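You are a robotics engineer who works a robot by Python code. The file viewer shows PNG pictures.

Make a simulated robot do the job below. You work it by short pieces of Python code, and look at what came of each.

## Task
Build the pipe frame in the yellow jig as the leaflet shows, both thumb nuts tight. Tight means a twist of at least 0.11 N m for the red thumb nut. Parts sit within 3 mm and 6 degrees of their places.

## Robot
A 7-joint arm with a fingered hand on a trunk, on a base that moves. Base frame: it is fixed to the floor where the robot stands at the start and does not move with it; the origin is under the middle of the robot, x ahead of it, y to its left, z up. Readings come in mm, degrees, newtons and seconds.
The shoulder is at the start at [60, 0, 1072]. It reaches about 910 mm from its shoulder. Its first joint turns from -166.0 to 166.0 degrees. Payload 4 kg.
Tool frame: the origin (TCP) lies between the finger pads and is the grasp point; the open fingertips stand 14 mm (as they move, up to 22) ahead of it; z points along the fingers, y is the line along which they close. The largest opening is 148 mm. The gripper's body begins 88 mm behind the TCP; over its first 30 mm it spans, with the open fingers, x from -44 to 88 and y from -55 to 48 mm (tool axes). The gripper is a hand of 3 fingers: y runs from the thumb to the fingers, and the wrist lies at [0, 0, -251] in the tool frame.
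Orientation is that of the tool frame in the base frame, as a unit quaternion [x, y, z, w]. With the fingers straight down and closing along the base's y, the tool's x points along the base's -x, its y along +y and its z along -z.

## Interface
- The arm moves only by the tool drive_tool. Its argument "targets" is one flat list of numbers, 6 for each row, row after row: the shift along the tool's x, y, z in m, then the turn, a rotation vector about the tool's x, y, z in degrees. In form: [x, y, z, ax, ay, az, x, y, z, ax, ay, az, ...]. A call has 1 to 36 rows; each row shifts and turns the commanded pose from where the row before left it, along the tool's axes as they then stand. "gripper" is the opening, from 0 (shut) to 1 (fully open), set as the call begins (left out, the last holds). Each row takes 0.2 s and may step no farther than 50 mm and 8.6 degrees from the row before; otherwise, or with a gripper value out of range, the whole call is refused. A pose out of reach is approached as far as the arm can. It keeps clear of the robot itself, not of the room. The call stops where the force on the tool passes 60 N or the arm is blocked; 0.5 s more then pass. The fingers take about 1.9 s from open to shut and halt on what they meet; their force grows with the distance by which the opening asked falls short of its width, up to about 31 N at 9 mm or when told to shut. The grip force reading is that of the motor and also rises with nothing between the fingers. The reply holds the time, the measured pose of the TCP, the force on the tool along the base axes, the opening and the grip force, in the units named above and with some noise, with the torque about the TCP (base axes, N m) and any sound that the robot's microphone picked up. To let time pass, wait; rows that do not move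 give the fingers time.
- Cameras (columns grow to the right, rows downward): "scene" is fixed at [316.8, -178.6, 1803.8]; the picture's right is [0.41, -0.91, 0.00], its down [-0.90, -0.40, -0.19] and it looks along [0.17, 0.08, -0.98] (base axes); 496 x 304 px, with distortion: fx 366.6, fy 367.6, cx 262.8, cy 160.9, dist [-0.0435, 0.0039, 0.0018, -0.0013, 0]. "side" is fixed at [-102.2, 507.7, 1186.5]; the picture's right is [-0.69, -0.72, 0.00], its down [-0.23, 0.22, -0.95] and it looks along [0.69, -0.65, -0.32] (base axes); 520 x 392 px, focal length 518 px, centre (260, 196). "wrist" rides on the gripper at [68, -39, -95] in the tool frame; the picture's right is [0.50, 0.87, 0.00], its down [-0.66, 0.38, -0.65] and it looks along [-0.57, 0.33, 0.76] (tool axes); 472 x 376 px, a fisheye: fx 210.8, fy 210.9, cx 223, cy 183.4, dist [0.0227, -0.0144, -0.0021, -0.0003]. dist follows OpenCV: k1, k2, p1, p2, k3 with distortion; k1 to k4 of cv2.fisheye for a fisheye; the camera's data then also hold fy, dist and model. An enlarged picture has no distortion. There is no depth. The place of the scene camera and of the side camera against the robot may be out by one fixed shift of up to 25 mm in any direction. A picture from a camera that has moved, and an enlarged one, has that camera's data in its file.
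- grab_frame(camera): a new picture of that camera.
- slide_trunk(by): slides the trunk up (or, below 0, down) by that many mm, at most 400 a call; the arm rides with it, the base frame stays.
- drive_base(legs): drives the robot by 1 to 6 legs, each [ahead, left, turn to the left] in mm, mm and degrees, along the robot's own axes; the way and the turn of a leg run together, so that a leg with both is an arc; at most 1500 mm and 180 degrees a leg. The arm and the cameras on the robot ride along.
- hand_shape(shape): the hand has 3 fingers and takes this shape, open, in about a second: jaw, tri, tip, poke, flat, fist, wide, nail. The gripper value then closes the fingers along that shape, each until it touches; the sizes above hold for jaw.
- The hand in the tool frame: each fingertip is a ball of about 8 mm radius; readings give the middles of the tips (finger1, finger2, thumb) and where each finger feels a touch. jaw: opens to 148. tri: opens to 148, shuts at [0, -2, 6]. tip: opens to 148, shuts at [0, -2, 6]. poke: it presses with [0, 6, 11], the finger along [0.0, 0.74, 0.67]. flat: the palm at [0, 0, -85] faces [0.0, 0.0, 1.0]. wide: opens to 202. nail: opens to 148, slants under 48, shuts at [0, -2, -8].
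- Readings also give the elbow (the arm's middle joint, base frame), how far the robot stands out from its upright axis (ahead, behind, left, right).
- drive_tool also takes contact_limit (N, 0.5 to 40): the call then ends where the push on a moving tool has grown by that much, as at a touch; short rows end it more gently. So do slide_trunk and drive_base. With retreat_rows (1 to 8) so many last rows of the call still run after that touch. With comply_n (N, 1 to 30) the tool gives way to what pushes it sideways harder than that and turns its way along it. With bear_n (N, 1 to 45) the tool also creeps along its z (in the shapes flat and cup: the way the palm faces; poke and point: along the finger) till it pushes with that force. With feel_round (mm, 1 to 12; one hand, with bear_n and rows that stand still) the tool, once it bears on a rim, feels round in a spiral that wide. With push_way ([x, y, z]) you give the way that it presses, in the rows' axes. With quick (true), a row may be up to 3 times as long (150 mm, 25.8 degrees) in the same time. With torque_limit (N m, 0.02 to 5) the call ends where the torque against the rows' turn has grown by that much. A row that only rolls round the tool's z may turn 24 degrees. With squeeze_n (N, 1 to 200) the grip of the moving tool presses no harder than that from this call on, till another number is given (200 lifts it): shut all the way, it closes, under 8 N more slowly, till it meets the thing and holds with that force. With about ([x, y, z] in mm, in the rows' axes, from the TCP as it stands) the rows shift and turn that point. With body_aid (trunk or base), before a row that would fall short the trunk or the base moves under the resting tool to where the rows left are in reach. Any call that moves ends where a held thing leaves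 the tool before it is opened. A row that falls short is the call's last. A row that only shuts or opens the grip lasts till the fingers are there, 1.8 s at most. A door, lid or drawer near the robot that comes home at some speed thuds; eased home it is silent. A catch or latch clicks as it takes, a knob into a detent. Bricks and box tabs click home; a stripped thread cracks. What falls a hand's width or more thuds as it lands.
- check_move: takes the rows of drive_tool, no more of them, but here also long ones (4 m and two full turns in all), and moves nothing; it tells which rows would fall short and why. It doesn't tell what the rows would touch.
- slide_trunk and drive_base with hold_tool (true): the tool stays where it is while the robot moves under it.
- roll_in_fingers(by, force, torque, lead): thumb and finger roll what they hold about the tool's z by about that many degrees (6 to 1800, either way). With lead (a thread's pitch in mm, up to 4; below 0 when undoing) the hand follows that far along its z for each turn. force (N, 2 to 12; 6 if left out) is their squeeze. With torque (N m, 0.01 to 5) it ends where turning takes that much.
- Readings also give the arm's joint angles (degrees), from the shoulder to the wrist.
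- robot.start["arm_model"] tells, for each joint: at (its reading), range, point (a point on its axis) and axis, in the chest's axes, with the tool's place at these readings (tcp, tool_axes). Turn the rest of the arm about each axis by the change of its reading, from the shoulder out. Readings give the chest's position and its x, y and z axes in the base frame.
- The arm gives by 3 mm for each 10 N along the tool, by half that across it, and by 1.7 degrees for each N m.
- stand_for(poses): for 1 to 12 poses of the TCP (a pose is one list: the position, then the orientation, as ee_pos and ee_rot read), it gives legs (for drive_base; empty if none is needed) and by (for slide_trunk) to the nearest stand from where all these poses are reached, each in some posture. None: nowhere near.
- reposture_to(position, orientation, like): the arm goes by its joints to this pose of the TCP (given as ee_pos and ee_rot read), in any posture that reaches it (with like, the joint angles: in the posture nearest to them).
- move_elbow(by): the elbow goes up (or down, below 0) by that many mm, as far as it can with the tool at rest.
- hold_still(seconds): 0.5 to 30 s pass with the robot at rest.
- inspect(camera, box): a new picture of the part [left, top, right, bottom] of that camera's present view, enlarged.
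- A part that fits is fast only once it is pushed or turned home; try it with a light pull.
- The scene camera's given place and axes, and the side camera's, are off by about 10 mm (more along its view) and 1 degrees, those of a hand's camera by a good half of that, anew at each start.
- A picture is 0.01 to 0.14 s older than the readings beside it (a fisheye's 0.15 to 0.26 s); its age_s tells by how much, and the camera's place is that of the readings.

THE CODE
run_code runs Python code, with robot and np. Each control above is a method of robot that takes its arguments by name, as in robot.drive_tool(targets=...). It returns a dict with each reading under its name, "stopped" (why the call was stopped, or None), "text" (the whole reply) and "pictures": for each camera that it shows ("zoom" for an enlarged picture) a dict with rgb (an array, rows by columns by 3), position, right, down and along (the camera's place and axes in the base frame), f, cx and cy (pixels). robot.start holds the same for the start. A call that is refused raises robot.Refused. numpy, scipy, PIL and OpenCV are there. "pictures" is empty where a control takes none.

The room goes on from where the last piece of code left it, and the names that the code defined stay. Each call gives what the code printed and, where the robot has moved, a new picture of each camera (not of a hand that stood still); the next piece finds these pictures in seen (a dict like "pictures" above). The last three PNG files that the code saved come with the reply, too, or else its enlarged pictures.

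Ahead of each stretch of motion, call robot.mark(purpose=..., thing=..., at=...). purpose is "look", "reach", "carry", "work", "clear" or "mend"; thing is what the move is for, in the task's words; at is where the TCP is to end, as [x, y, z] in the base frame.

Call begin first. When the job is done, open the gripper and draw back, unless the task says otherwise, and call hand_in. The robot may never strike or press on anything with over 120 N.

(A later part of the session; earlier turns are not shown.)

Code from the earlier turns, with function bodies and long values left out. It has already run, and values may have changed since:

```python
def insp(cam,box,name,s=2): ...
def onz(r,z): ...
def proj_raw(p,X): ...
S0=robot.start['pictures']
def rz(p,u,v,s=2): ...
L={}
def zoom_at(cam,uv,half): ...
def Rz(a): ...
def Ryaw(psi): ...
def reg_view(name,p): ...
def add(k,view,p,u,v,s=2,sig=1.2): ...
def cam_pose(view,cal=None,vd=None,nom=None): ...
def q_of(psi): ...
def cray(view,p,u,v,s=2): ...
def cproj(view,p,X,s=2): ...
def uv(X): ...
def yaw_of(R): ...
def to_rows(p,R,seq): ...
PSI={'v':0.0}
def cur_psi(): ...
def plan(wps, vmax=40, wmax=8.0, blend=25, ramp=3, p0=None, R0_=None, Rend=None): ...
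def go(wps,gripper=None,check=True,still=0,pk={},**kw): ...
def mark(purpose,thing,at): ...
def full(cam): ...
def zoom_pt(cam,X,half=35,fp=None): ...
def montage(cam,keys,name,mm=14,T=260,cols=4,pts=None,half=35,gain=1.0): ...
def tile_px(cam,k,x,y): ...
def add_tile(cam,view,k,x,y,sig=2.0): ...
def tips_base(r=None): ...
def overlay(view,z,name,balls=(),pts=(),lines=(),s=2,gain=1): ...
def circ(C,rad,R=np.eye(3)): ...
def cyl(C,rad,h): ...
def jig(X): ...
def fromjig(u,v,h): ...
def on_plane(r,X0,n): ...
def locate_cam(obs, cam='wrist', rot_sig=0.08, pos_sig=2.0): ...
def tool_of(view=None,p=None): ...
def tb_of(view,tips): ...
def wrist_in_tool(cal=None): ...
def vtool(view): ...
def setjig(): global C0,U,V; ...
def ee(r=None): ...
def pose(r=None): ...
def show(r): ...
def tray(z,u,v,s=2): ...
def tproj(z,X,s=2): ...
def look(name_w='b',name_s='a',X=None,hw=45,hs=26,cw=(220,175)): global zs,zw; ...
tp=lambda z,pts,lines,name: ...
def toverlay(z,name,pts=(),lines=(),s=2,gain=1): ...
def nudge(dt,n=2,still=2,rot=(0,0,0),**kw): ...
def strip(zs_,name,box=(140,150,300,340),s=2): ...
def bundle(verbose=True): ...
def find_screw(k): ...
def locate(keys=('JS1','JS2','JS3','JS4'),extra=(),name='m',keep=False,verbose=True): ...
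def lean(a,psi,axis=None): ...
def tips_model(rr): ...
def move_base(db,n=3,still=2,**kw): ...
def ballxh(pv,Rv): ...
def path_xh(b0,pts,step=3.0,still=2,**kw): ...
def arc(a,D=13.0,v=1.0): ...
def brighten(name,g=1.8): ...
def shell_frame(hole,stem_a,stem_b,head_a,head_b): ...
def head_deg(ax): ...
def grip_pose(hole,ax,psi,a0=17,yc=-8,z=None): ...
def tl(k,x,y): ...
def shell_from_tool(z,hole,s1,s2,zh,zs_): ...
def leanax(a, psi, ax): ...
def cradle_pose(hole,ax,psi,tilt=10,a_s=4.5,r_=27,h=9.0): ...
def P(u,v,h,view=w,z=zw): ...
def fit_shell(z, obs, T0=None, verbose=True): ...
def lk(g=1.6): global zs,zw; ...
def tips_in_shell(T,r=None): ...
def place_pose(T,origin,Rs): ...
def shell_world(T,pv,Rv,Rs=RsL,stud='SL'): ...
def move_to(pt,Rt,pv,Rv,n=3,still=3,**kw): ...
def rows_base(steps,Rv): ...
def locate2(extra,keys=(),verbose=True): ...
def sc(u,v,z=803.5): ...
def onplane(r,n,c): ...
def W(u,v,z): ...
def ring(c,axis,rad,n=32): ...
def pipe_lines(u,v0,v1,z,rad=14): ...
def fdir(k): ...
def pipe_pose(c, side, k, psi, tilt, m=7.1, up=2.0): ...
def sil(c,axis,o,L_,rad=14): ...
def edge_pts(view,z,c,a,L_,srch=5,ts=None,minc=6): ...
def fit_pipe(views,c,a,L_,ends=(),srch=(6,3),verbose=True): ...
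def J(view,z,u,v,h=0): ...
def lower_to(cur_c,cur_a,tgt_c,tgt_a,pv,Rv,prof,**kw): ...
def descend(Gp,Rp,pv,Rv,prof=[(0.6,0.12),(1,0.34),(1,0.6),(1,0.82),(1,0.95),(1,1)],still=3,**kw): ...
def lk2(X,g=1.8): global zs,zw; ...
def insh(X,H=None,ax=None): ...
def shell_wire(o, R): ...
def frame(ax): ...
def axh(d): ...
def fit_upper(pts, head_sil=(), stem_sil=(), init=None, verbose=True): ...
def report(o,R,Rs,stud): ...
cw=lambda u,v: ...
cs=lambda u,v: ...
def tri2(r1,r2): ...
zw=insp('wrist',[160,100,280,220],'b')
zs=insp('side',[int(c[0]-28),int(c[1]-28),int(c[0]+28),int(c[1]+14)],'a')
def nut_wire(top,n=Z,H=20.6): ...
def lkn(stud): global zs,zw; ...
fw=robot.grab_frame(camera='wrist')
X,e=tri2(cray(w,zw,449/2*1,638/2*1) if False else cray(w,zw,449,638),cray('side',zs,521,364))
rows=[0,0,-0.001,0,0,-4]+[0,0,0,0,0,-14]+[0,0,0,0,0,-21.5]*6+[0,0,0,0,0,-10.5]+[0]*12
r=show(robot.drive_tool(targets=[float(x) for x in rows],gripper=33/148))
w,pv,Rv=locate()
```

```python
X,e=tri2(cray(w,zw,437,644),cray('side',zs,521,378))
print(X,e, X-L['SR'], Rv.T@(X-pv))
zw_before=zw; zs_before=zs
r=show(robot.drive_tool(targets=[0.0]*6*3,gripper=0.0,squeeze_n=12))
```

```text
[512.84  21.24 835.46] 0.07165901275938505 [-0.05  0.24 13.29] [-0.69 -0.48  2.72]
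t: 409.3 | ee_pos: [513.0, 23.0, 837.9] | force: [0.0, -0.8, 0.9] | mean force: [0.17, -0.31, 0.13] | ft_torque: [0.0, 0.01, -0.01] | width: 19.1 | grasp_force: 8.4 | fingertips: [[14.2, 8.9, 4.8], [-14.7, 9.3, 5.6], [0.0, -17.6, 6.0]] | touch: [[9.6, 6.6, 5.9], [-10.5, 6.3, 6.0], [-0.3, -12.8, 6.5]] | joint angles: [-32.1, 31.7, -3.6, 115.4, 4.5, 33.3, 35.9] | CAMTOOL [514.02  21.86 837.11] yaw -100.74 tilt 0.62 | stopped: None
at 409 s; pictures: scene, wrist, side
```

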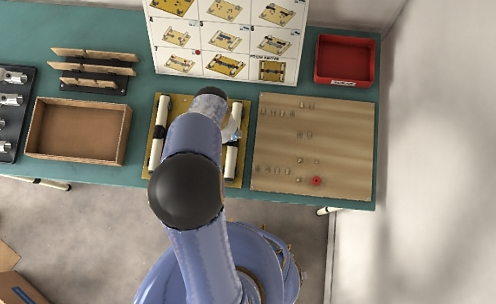

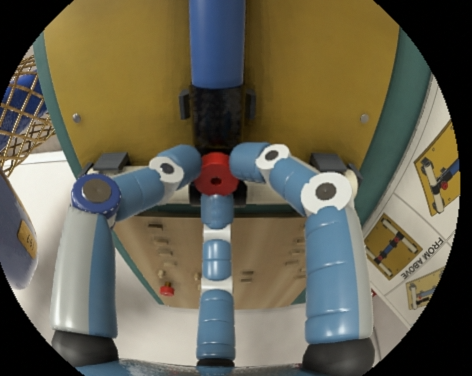

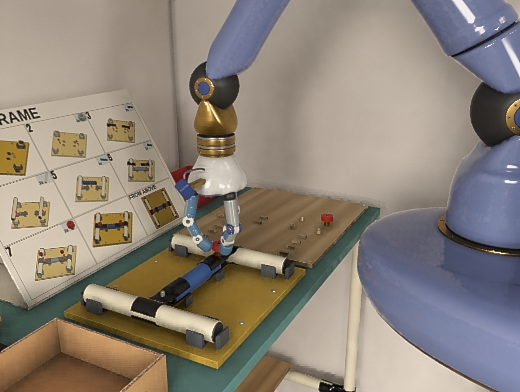

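```python
r=show(robot.drive_tool(targets=[0,0,0,0,0,2.0]*20,torque_limit=0.15))
lkn('SR')
```

```text
t: 411.5 | ee_pos: [514.2, 21.2, 839.2] | force: [-0.7, -1.1, 0.7] | ft_torque: [0.0, 0.01, 0.16] | width: 18.8 | grasp_force: 12.2 | fingertips: [[15.8, 6.7, 6.6], [-13.9, 9.3, 6.8], [0.0, -17.6, 6.0]] | touch: [[10.7, 6.1, 6.3], [-9.7, 5.8, 5.7], [1.3, -12.0, 6.3]] | joint angles: [-34.1, 31.9, -6.2, 115.2, 7.1, 33.7, 44.2] | stopped in row 7: the torque grew by the amount asked; the commanded pose is now the measured one | CAMTOOL [513.53  20.56 837.14] yaw -111.36 tilt 0.91 | stopped: stopped in row 7: the torque grew by the amount asked; the commanded pose is now the measured one
at 411 s; pictures: scene, wrist, side, b.png, a.png
```

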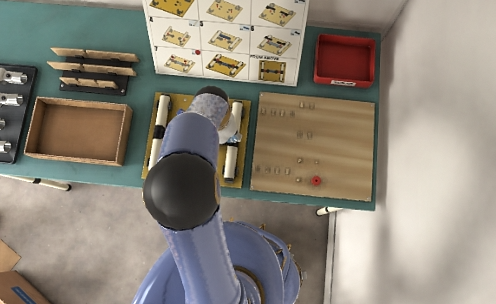

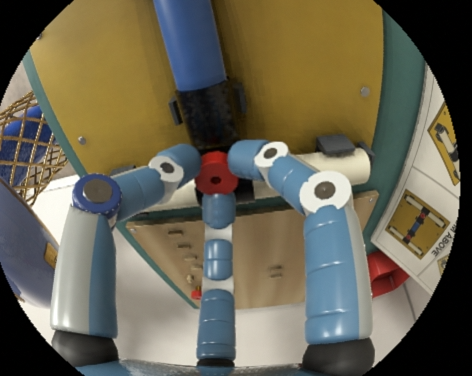

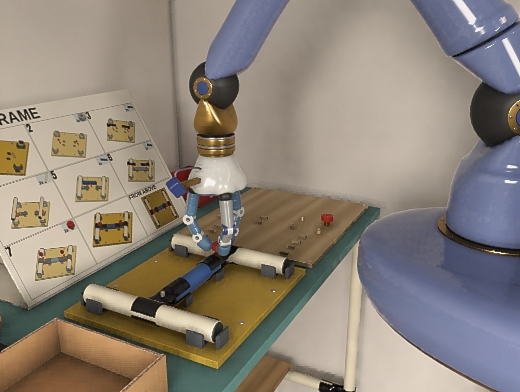

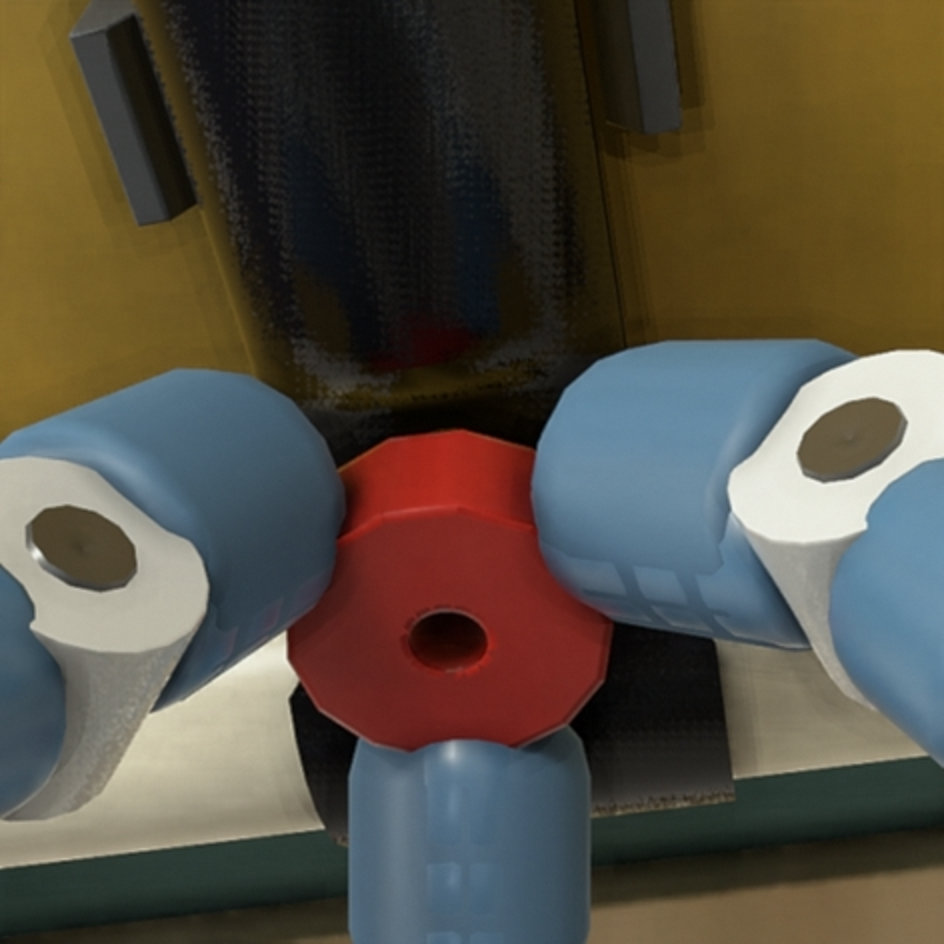

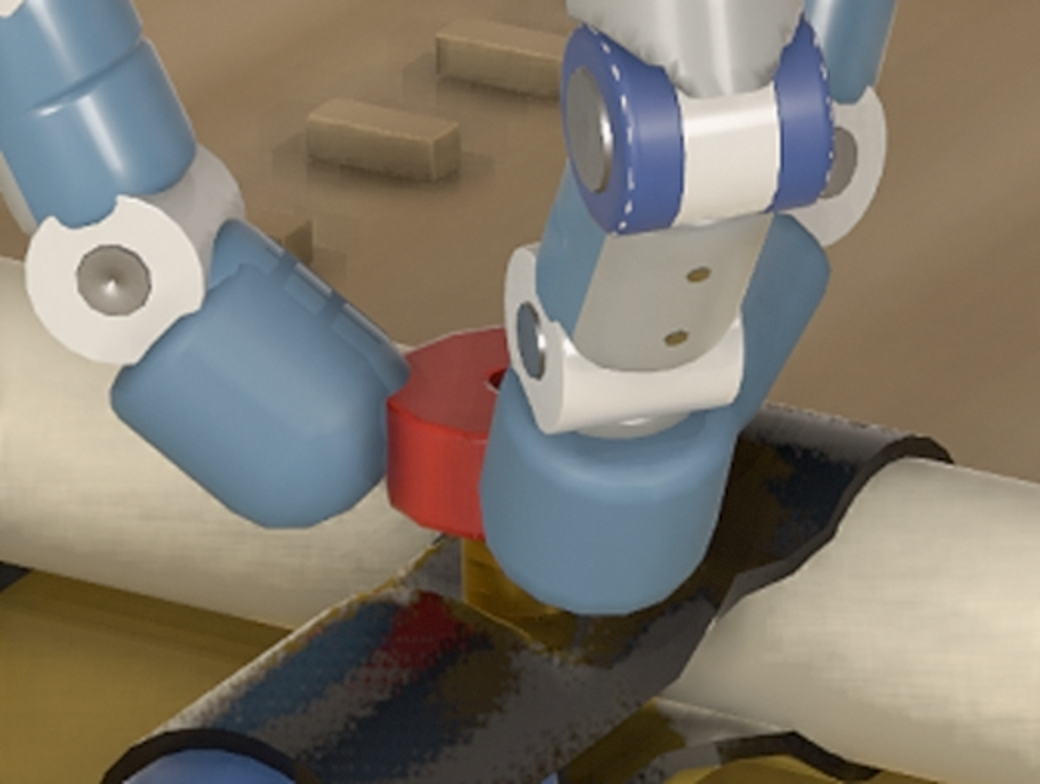

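```python
PSI['v']=yaw_of(pose()[1]); print(PSI)
p0=pose()[0]
mark('clear','red thumb nut (right)',[p0[0],p0[1],858])
r=show(robot.drive_tool(targets=[0.0]*6*2,gripper=37/148))
```

```text
{'v': np.float64(-111.35666525338593)}
t: 413.0 | ee_pos: [514.4, 21.3, 839.1] | force: [0.2, -0.1, 0.4] | mean force: [-0.35, -0.15, -0.05] | ft_torque: [0.03, 0.0, 0.03] | width: 34.9 | grasp_force: 0.0 | fingertips: [[23.5, 12.4, 6.2], [-22.2, 12.9, 6.3], [0.7, -26.9, 6.1]] | joint angles: [-34.1, 31.9, -6.3, 115.2, 7.2, 33.7, 44.5] | CAMTOOL [513.54  20.97 837.86] yaw -111.74 tilt 0.89 | stopped: None
at 413 s; pictures: scene, wrist, side
```

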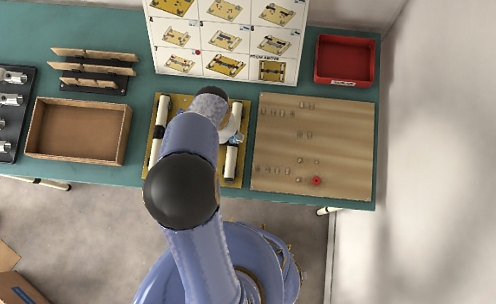

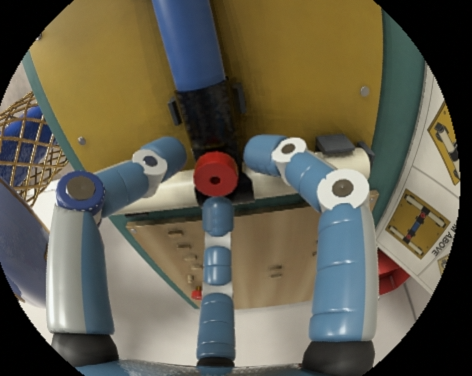

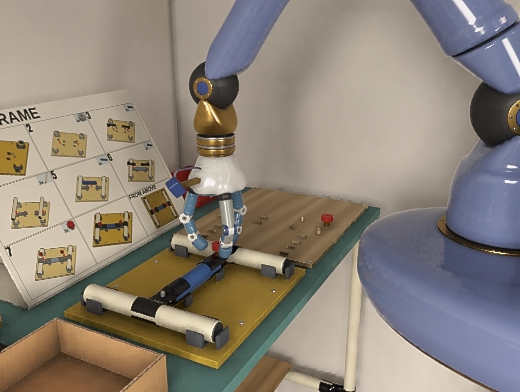

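```python
PSI['v']=yaw_of(pose()[1]); p0=pose()[0]
GN=L['N2']+[0,0,0.7]
mark('reach','red thumb nut (left)',GN)
psN=-71.1
go([([p0[0],p0[1],872],PSI['v']+2),([GN[0],GN[1]+15,866],psN-2),(GN+[0,0,22],psN)],still=2,pk=dict(blend=16))
montage('wrist',['N2','BS1','BS2','BS3','BS4'],'m',mm=16)
zz=insp('wrist',[150,70,290,210],'b')
```

```text
13 rows
t: 415.7 | ee_pos: [516.1, -261.8, 831.7] | force: [0.1, 1.5, -0.4] | mean force: [0.27, 0.05, -0.4] | ft_torque: [0.01, 0.0, -0.02] | width: 35.0 | grasp_force: 0.0 | fingertips: [[23.5, 12.4, 6.2], [-22.2, 12.9, 6.3], [0.7, -26.9, 6.1]] | joint angles: [12.2, 27.9, -0.6, 125.1, 0.8, 26.7, -32.7] | CAMTOOL [ 515.59 -262.58  831.5 ] yaw -70.86 tilt 0.28 | stopped: None
at 416 s; pictures: scene, wrist, side, m.png, b.png
```

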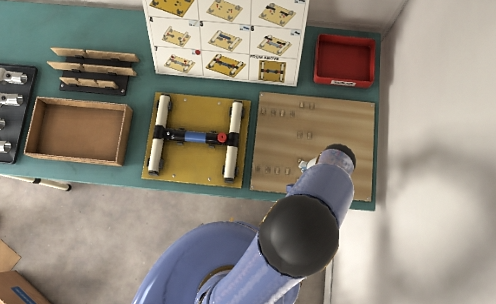

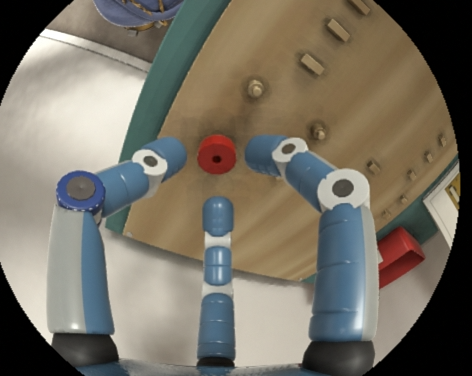

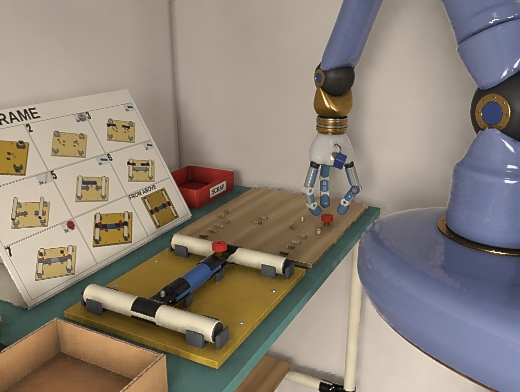

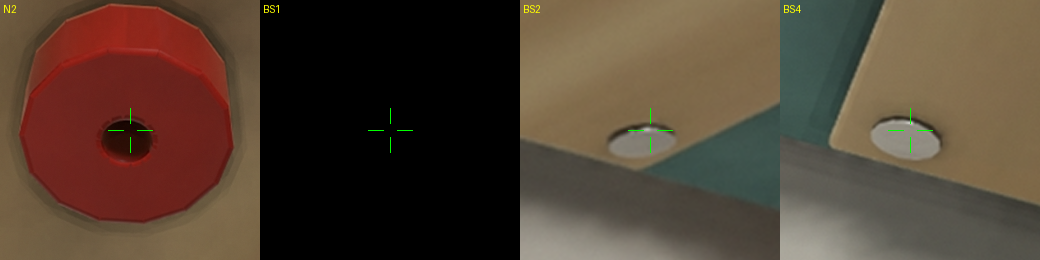

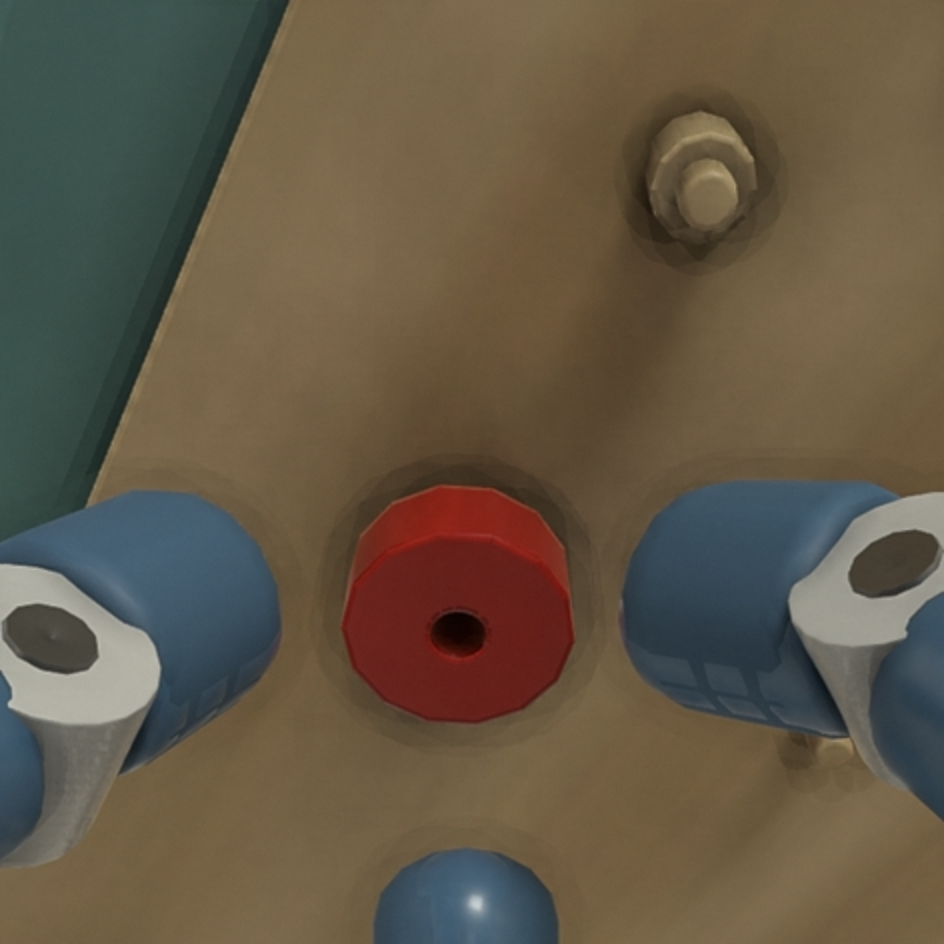

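```python
w,pv,Rv=locate2([tl('N2',126.5,140.5),tl('BS2',122,141),tl('BS4',126,138.5)])
print(GN-pv, Rv.T@(L['N2']-pv))
c=cproj('side',S0['side'],L['SR'],s=1).round().astype(int)
zs=insp('side',[int(c[0]-28),int(c[1]-28),int(c[0]+28),int(c[1]+14)],'a'); brighten('a',1.3)
zc=insp('scene',[135,85,260,195],'c')
zs2=insp('side',[70,220,310,380],'d')
```

```text
w74 ['N2', 'BS2', 'BS4'] d [-0.55  0.93 -0.43 -0.04 -0.04  0.07] cost 0.8 tool [ 515.05 -261.55  831.01] yaw -70.78
[  0.01   0.06 -21.8 ] [ 0.08 -0.06 22.5 ]
at 416 s; pictures: a.png, c.png, d.png
```

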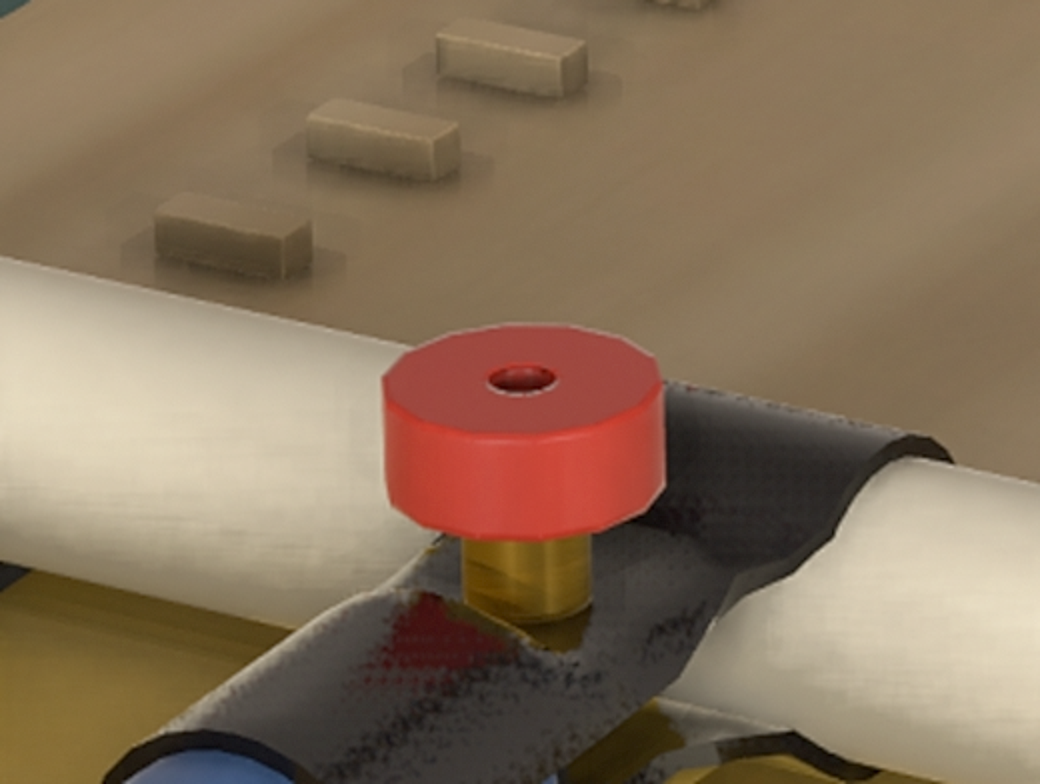

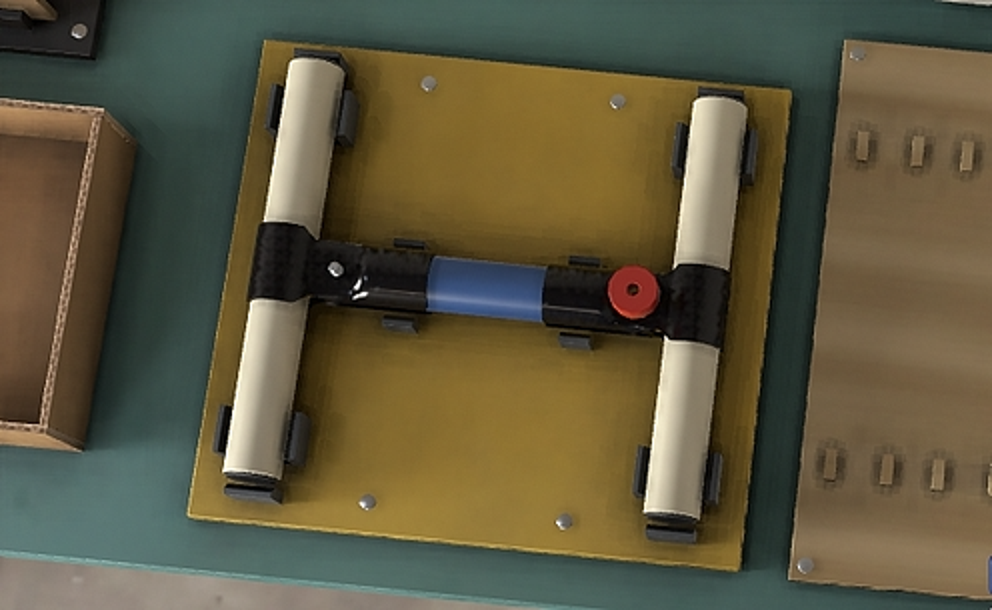

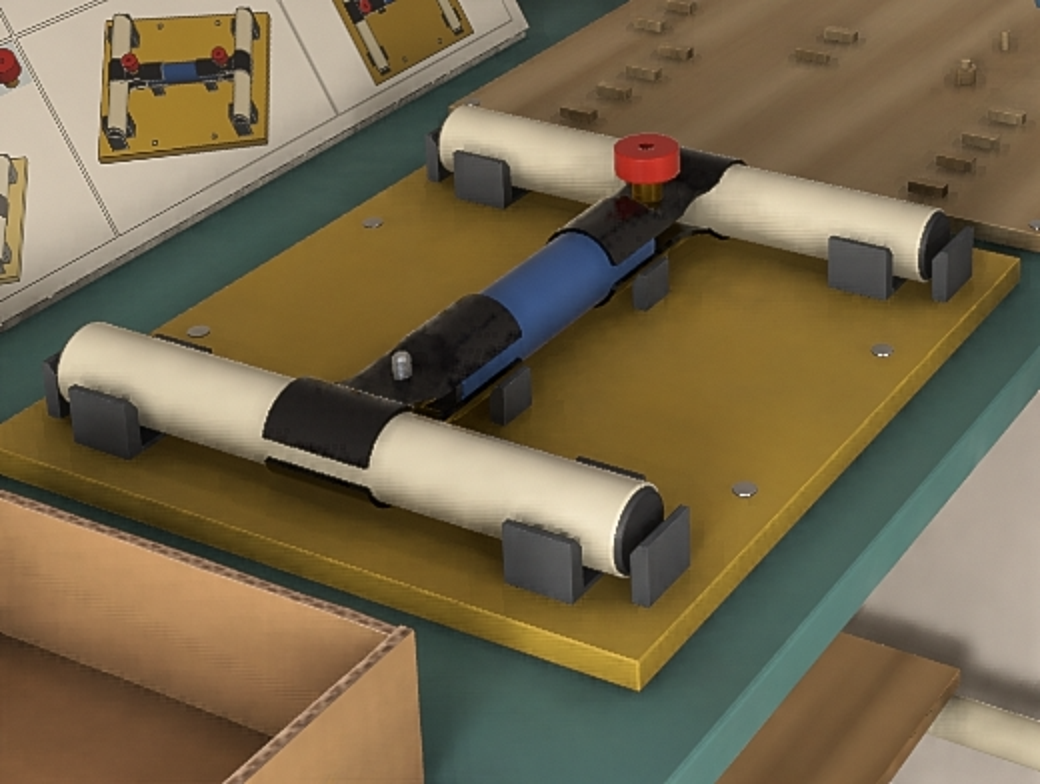

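```python
GN=L['N2']+[0,0,1.2]
r=descend(GN,Ryaw(psN),pv,Rv,prof=[(0.6,0.2),(1,0.55),(1,0.85),(1,1)],still=2)
montage('wrist',['N2','BS2','BS4'],'m',mm=16)
zw=insp('wrist',[160,100,280,220],'b')
```

```text
t: 417.0 | ee_pos: [516.7, -263.0, 810.4] | force: [-0.1, 0.8, 0.5] | mean force: [0.22, 0.31, 0.02] | ft_torque: [0.02, 0.02, 0.0] | width: 35.0 | grasp_force: 0.0 | fingertips: [[23.5, 12.4, 6.2], [-22.2, 12.9, 6.3], [0.7, -26.9, 6.1]] | joint angles: [12.2, 31.3, -0.6, 124.9, 0.9, 23.6, -32.3] | CAMTOOL [ 516.32 -261.98  809.18] yaw -71.32 tilt 0.25 | stopped: None
at 417 s; pictures: scene, wrist, side, m.png, b.png
```

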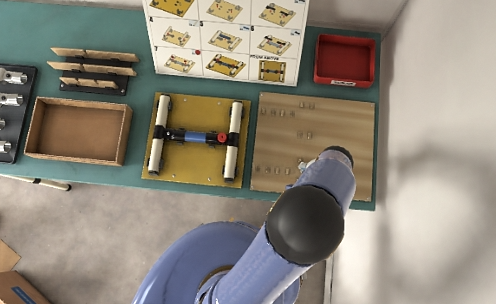

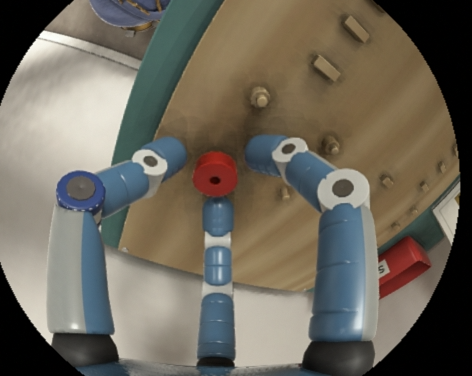

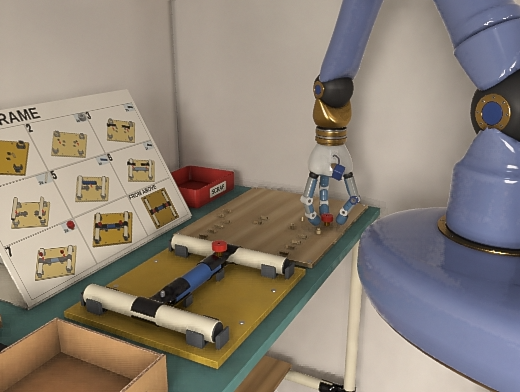

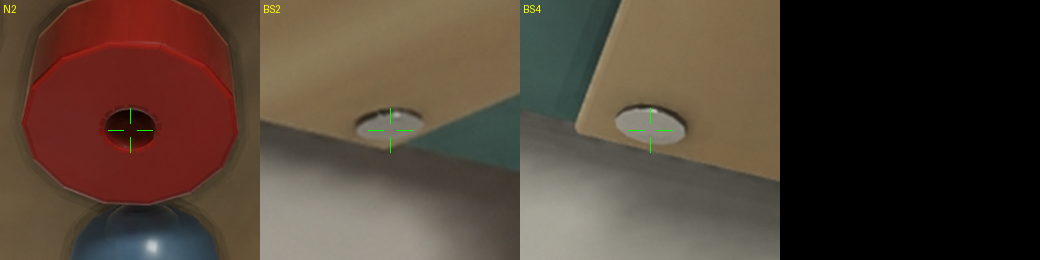

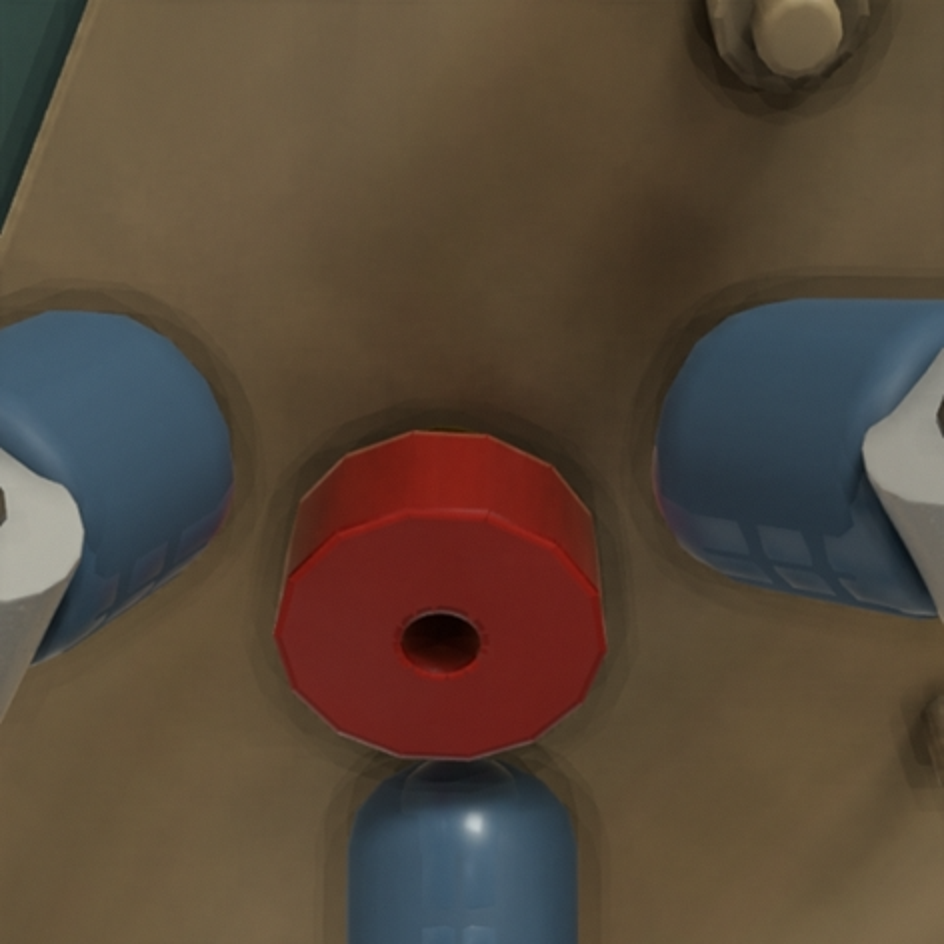

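```python
w,pv,Rv=locate2([tl('N2',130,129),tl('BS2',129.5,125),tl('BS4',130,125)])
d=Rv.T@(L['N2']-pv); print(d)
if np.linalg.norm(d[:2])<1.7 and -0.5<d[2]<2.8:
    r=show(robot.drive_tool(targets=[0.0]*6*3,gripper=12/148,squeeze_n=5))
    zw=insp('wrist',[160,100,280,220],'b')
    c=cproj('side',S0['side'],L['N2'],s=1).round().astype(int)
    zs=insp('side',[int(c[0]-24),int(c[1]-18),int(c[0]+24),int(c[1]+18)],'a'); brighten('a',1.3)
```

```text
w75 ['N2', 'BS2', 'BS4'] d [ 0.01  0.07 -0.15  0.13  0.03  0.05] cost 0.7 tool [ 516.44 -262.09  809.21] yaw -71.31
[ 1.02 -1.12  0.69]
t: 418.2 | ee_pos: [516.6, -262.9, 810.4] | force: [0.5, 0.3, 0.0] | mean force: [0.17, 0.19, -0.11] | ft_torque: [-0.02, -0.01, 0.04] | width: 23.1 | grasp_force: 4.9 | fingertips: [[17.9, 8.6, 5.5], [-16.0, 8.7, 4.5], [0.0, -17.7, 4.5]] | touch: [[10.6, 6.3, 6.1], [-10.5, 7.2, 4.8], [0.3, -12.0, 5.7]] | joint angles: [12.2, 31.2, -0.6, 124.9, 0.9, 23.6, -32.3] | CAMTOOL [ 516.2  -261.89  809.16] yaw -71.33 tilt 0.23 | stopped: None
at 418 s; pictures: scene, wrist, side, b.png, a.png
```

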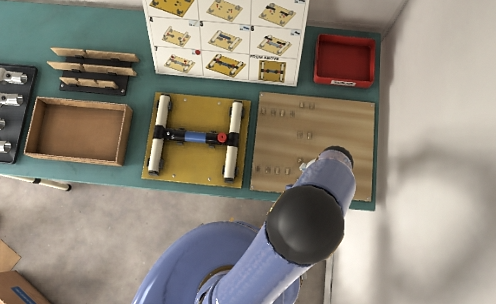

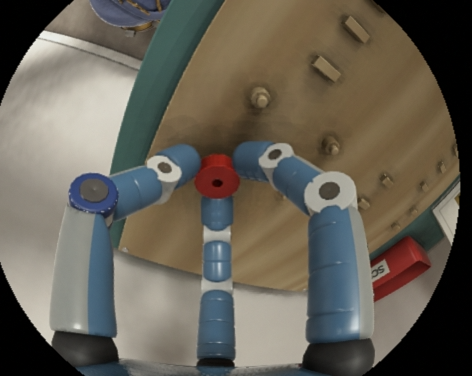

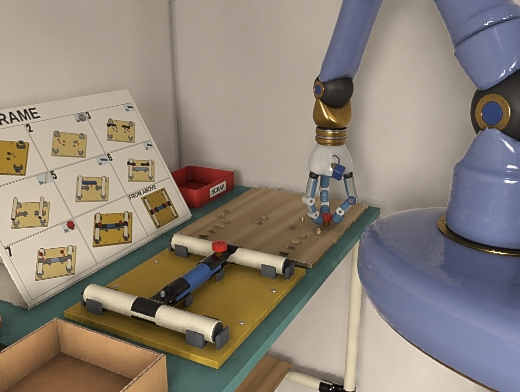

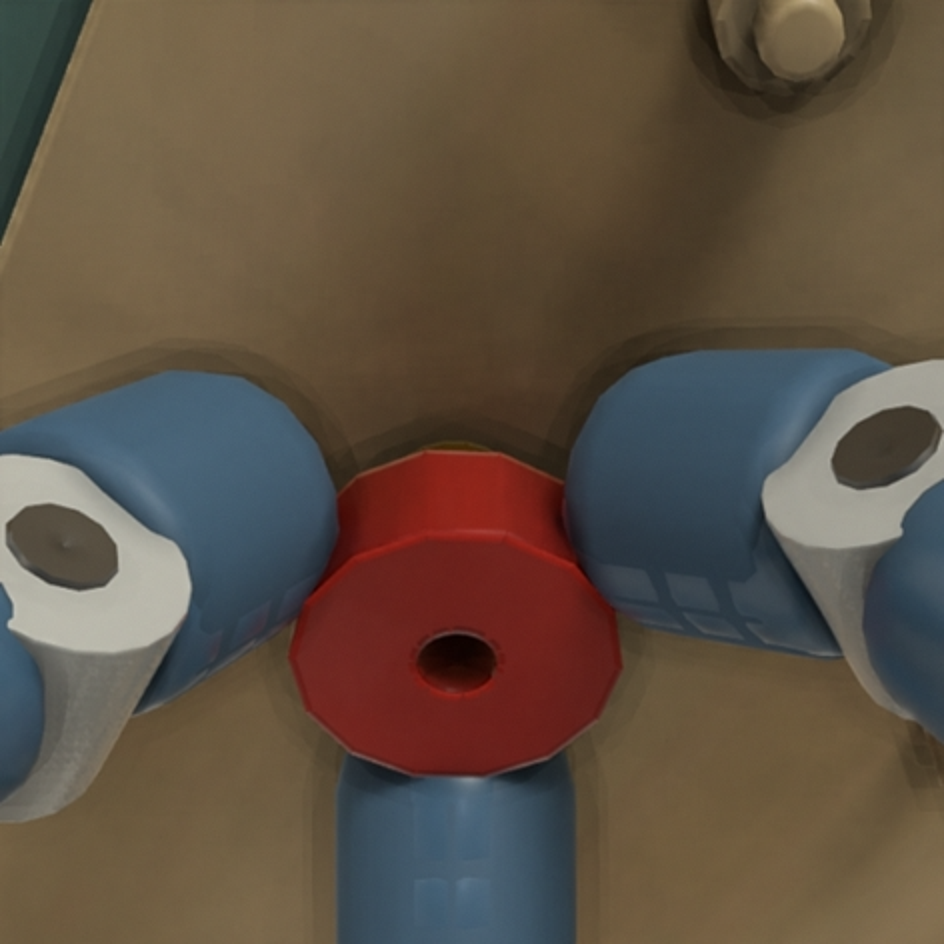

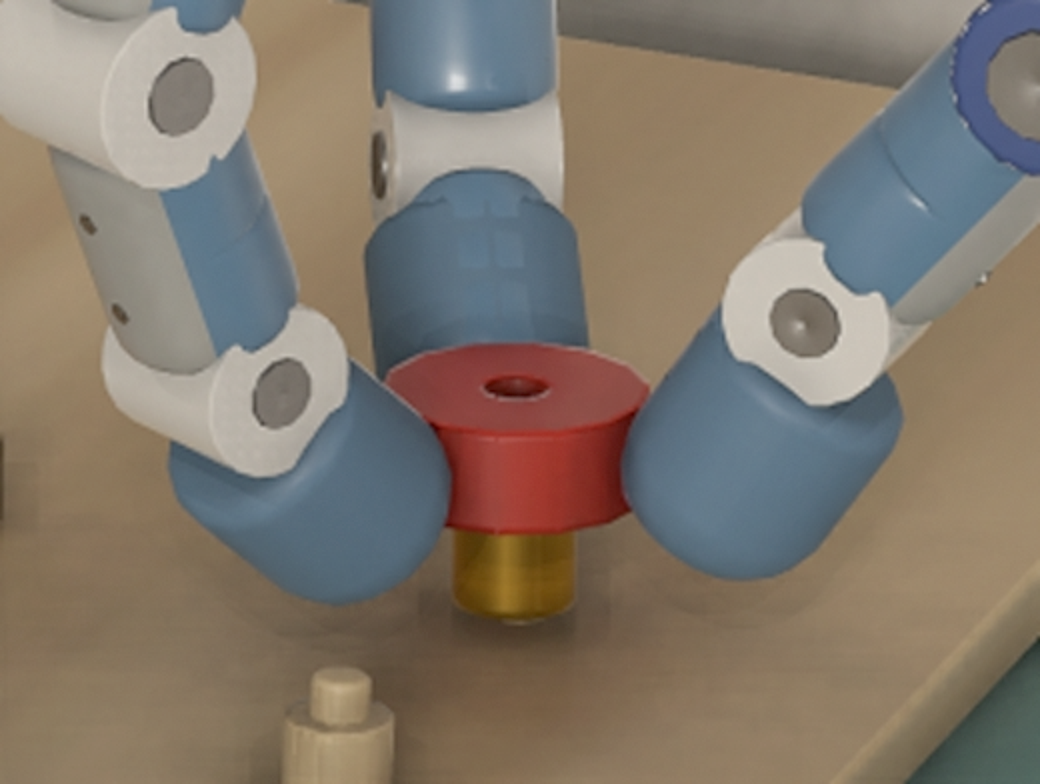

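```python
PSI['v']=yaw_of(pose()[1]); p0=pose()[0]
psL=-46.0
HV=L['SL']+[0,0,28.5]
mark('carry','red thumb nut (left)',L['SL']+[0,0,19])
r=robot.drive_tool(targets=[0,0,-0.004,0,0,0, 0,0,-0.008,0,0,0]); print(r['stopped'], r['force'], r['width'])
if not r['stopped']:
    go([([p0[0],p0[1],874],PSI['v']),([HV[0]+2,HV[1]-16,874],psL-1),(HV,psL)],still=3,pk=dict(blend=20,vmax=32,ramp=4))
    w,pv,Rv=locate()
    lkn('SL')
```

```text
None [0.6, -0.4, -0.5] 23.0
22 rows
t: 423.7 | ee_pos: [460.5, 162.6, 849.9] | force: [-0.2, -0.6, -0.3] | mean force: [-0.12, 0.19, -0.15] | ft_torque: [0.03, 0.02, 0.0] | width: 21.6 | grasp_force: 4.8 | fingertips: [[16.6, 8.8, 4.1], [-15.6, 8.4, 6.2], [-0.7, -18.7, 6.8]] | touch: [[12.0, 6.3, 5.4], [-10.2, 6.5, 6.7], [-0.5, -12.7, 6.6]] | joint angles: [-40.1, 36.2, 10.6, 104.4, -9.7, 40.4, 12.2] | CAMTOOL [461.07 163.53 847.46] yaw -46.18 tilt 0.25 | stopped: None
w76 ['JS1', 'JS2', 'JS3', 'JS4'] d [-0.51 -1.2   1.19 -0.01  0.02  0.08] cost 1.5 tool [460.54 162.29 848.64] yaw -46.14
at 424 s; pictures: scene, wrist, side, b.png, a.png
```

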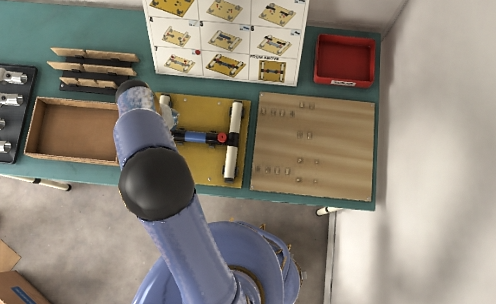

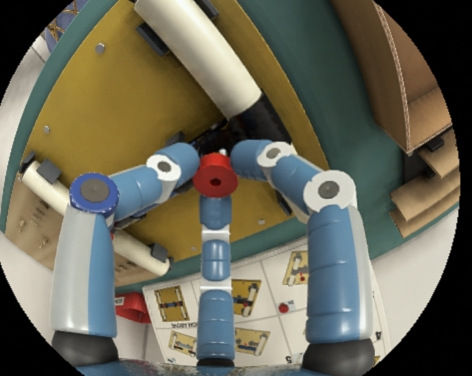

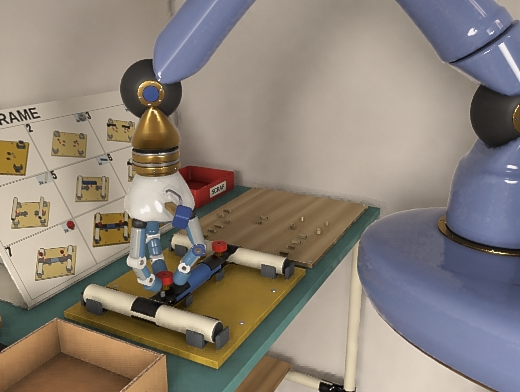

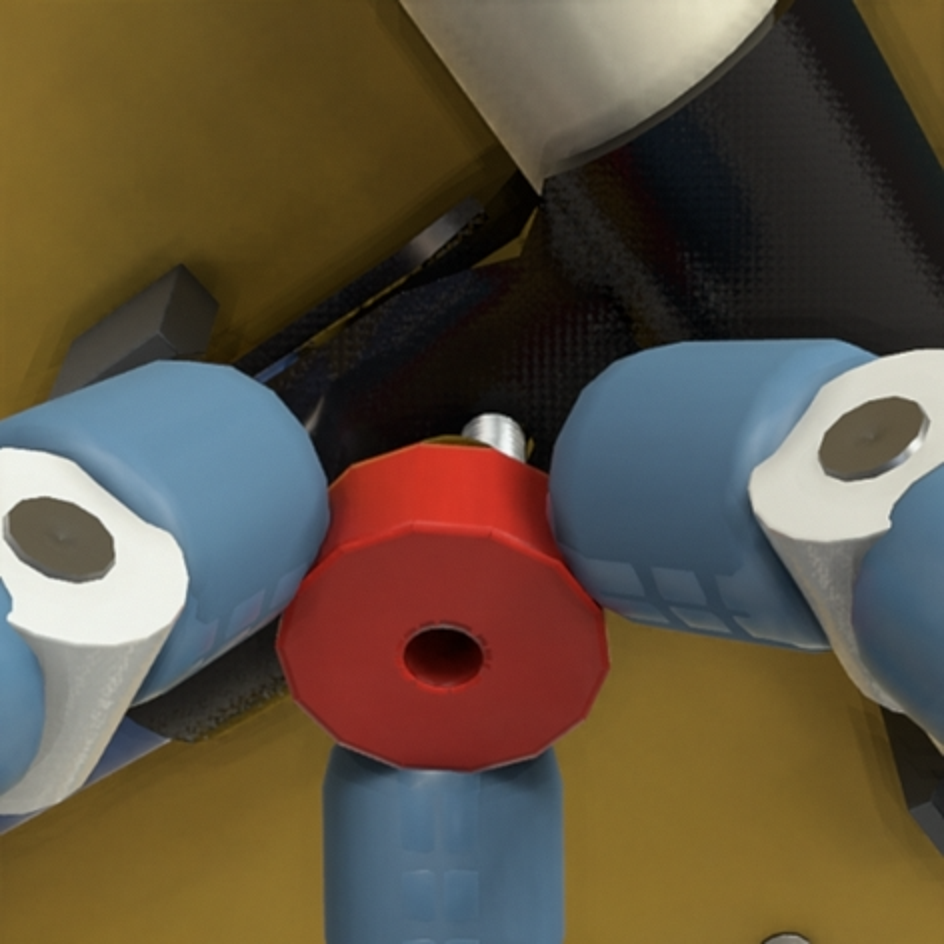

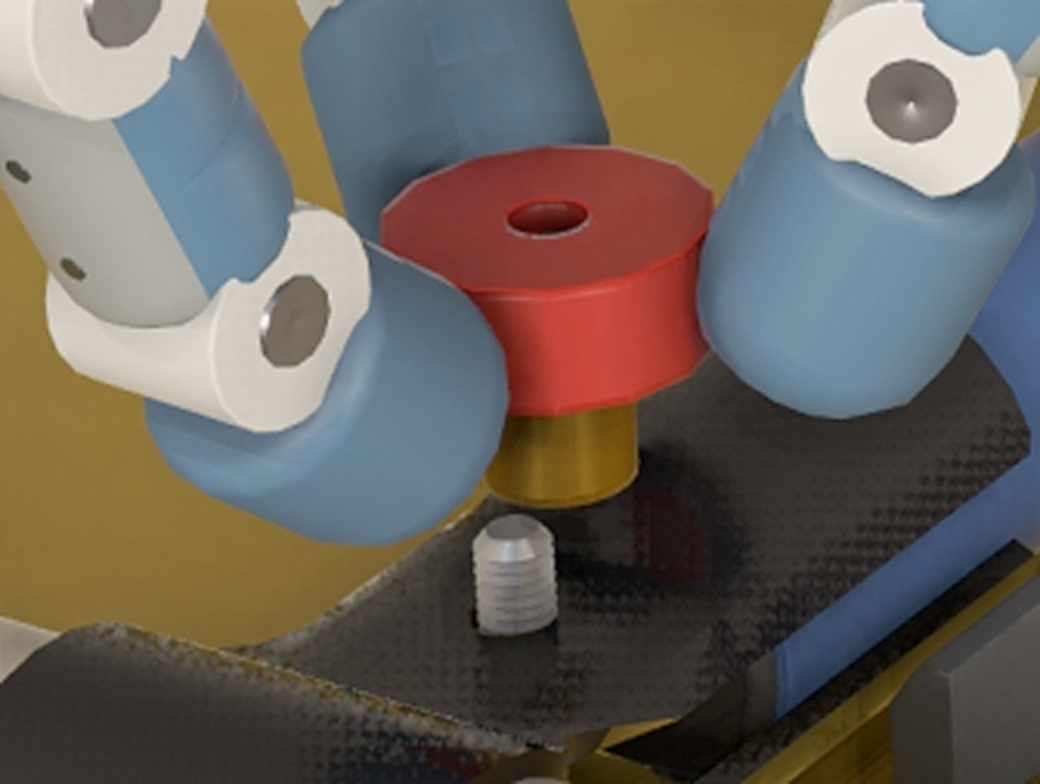

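```python
X,e=tri2(cray(w,zw,443,657),cray('side',zs,548,217))
print(X,e, X-L['SL'], Rv.T@(X-pv))
print('stud proj side',cproj('side',zs,L['SL']), 'wrist',cproj(w,zw,L['SL']), cproj(w,zw,L['SL']-[0,0,7.3]))
print('nut bottom proj side',cproj('side',zs,X-[0,0,21]))
# wrist only: ray against tool axis
o,dn=cray(w,zw,443,657); ot=Rv.T@(o-pv); dt=Rv.T@dn
for zt in (0,0.7,1.5): print(zt, ot+dt*(zt-ot[2])/dt[2])
```

```text
[459.65 162.22 848.81] 0.09096225919638137 [-3.56 -2.44 26.67] [ 0.56 -0.69 -0.17]
stud proj side [513.61 530.4 ] wrist [489.92 481.63] [490.5  436.31]
nut bottom proj side [563.5  468.89]
0 [ 0.41 -0.53  0.  ]
0.7 [-0.13 -0.25  0.7 ]
1.5 [-0.75  0.06  1.5 ]
at 424 s; pictures: none, as the robot has not moved
```

```python
rt=np.array(zw['right']); 
d=L['SL']+[0,0,22.2]-X + 0.2*rt
print(d)
r=move_base(d,n=3,still=3)
w,pv,Rv=locate()
lkn('SL')
```

```text
[ 3.62  2.63 -4.47]
t: 425.0 | ee_pos: [465.4, 167.8, 847.5] | force: [0.4, -0.1, 0.4] | mean force: [-0.1, -0.32, 0.06] | ft_torque: [0.0, 0.0, -0.01] | width: 20.5 | grasp_force: 5.0 | fingertips: [[17.2, 9.1, 6.0], [-15.6, 8.4, 6.2], [0.1, -18.4, 5.6]] | touch: [[10.9, 7.3, 5.7], [-11.7, 6.7, 5.7], [0.9, -12.2, 5.4]] | joint angles: [-40.1, 37.2, 10.5, 103.1, -9.8, 40.7, 12.1] | CAMTOOL [465.39 166.21 845.59] yaw -46.11 tilt 0.21 | stopped: None
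w77 ['JS1', 'JS2', 'JS3', 'JS4'] d [-0.47 -0.52  0.02 -0.04  0.03  0.05] cost 0.4 tool [464.84 165.65 845.55] yaw -46.09
at 425 s; pictures: scene, wrist, side, b.png, a.png
```

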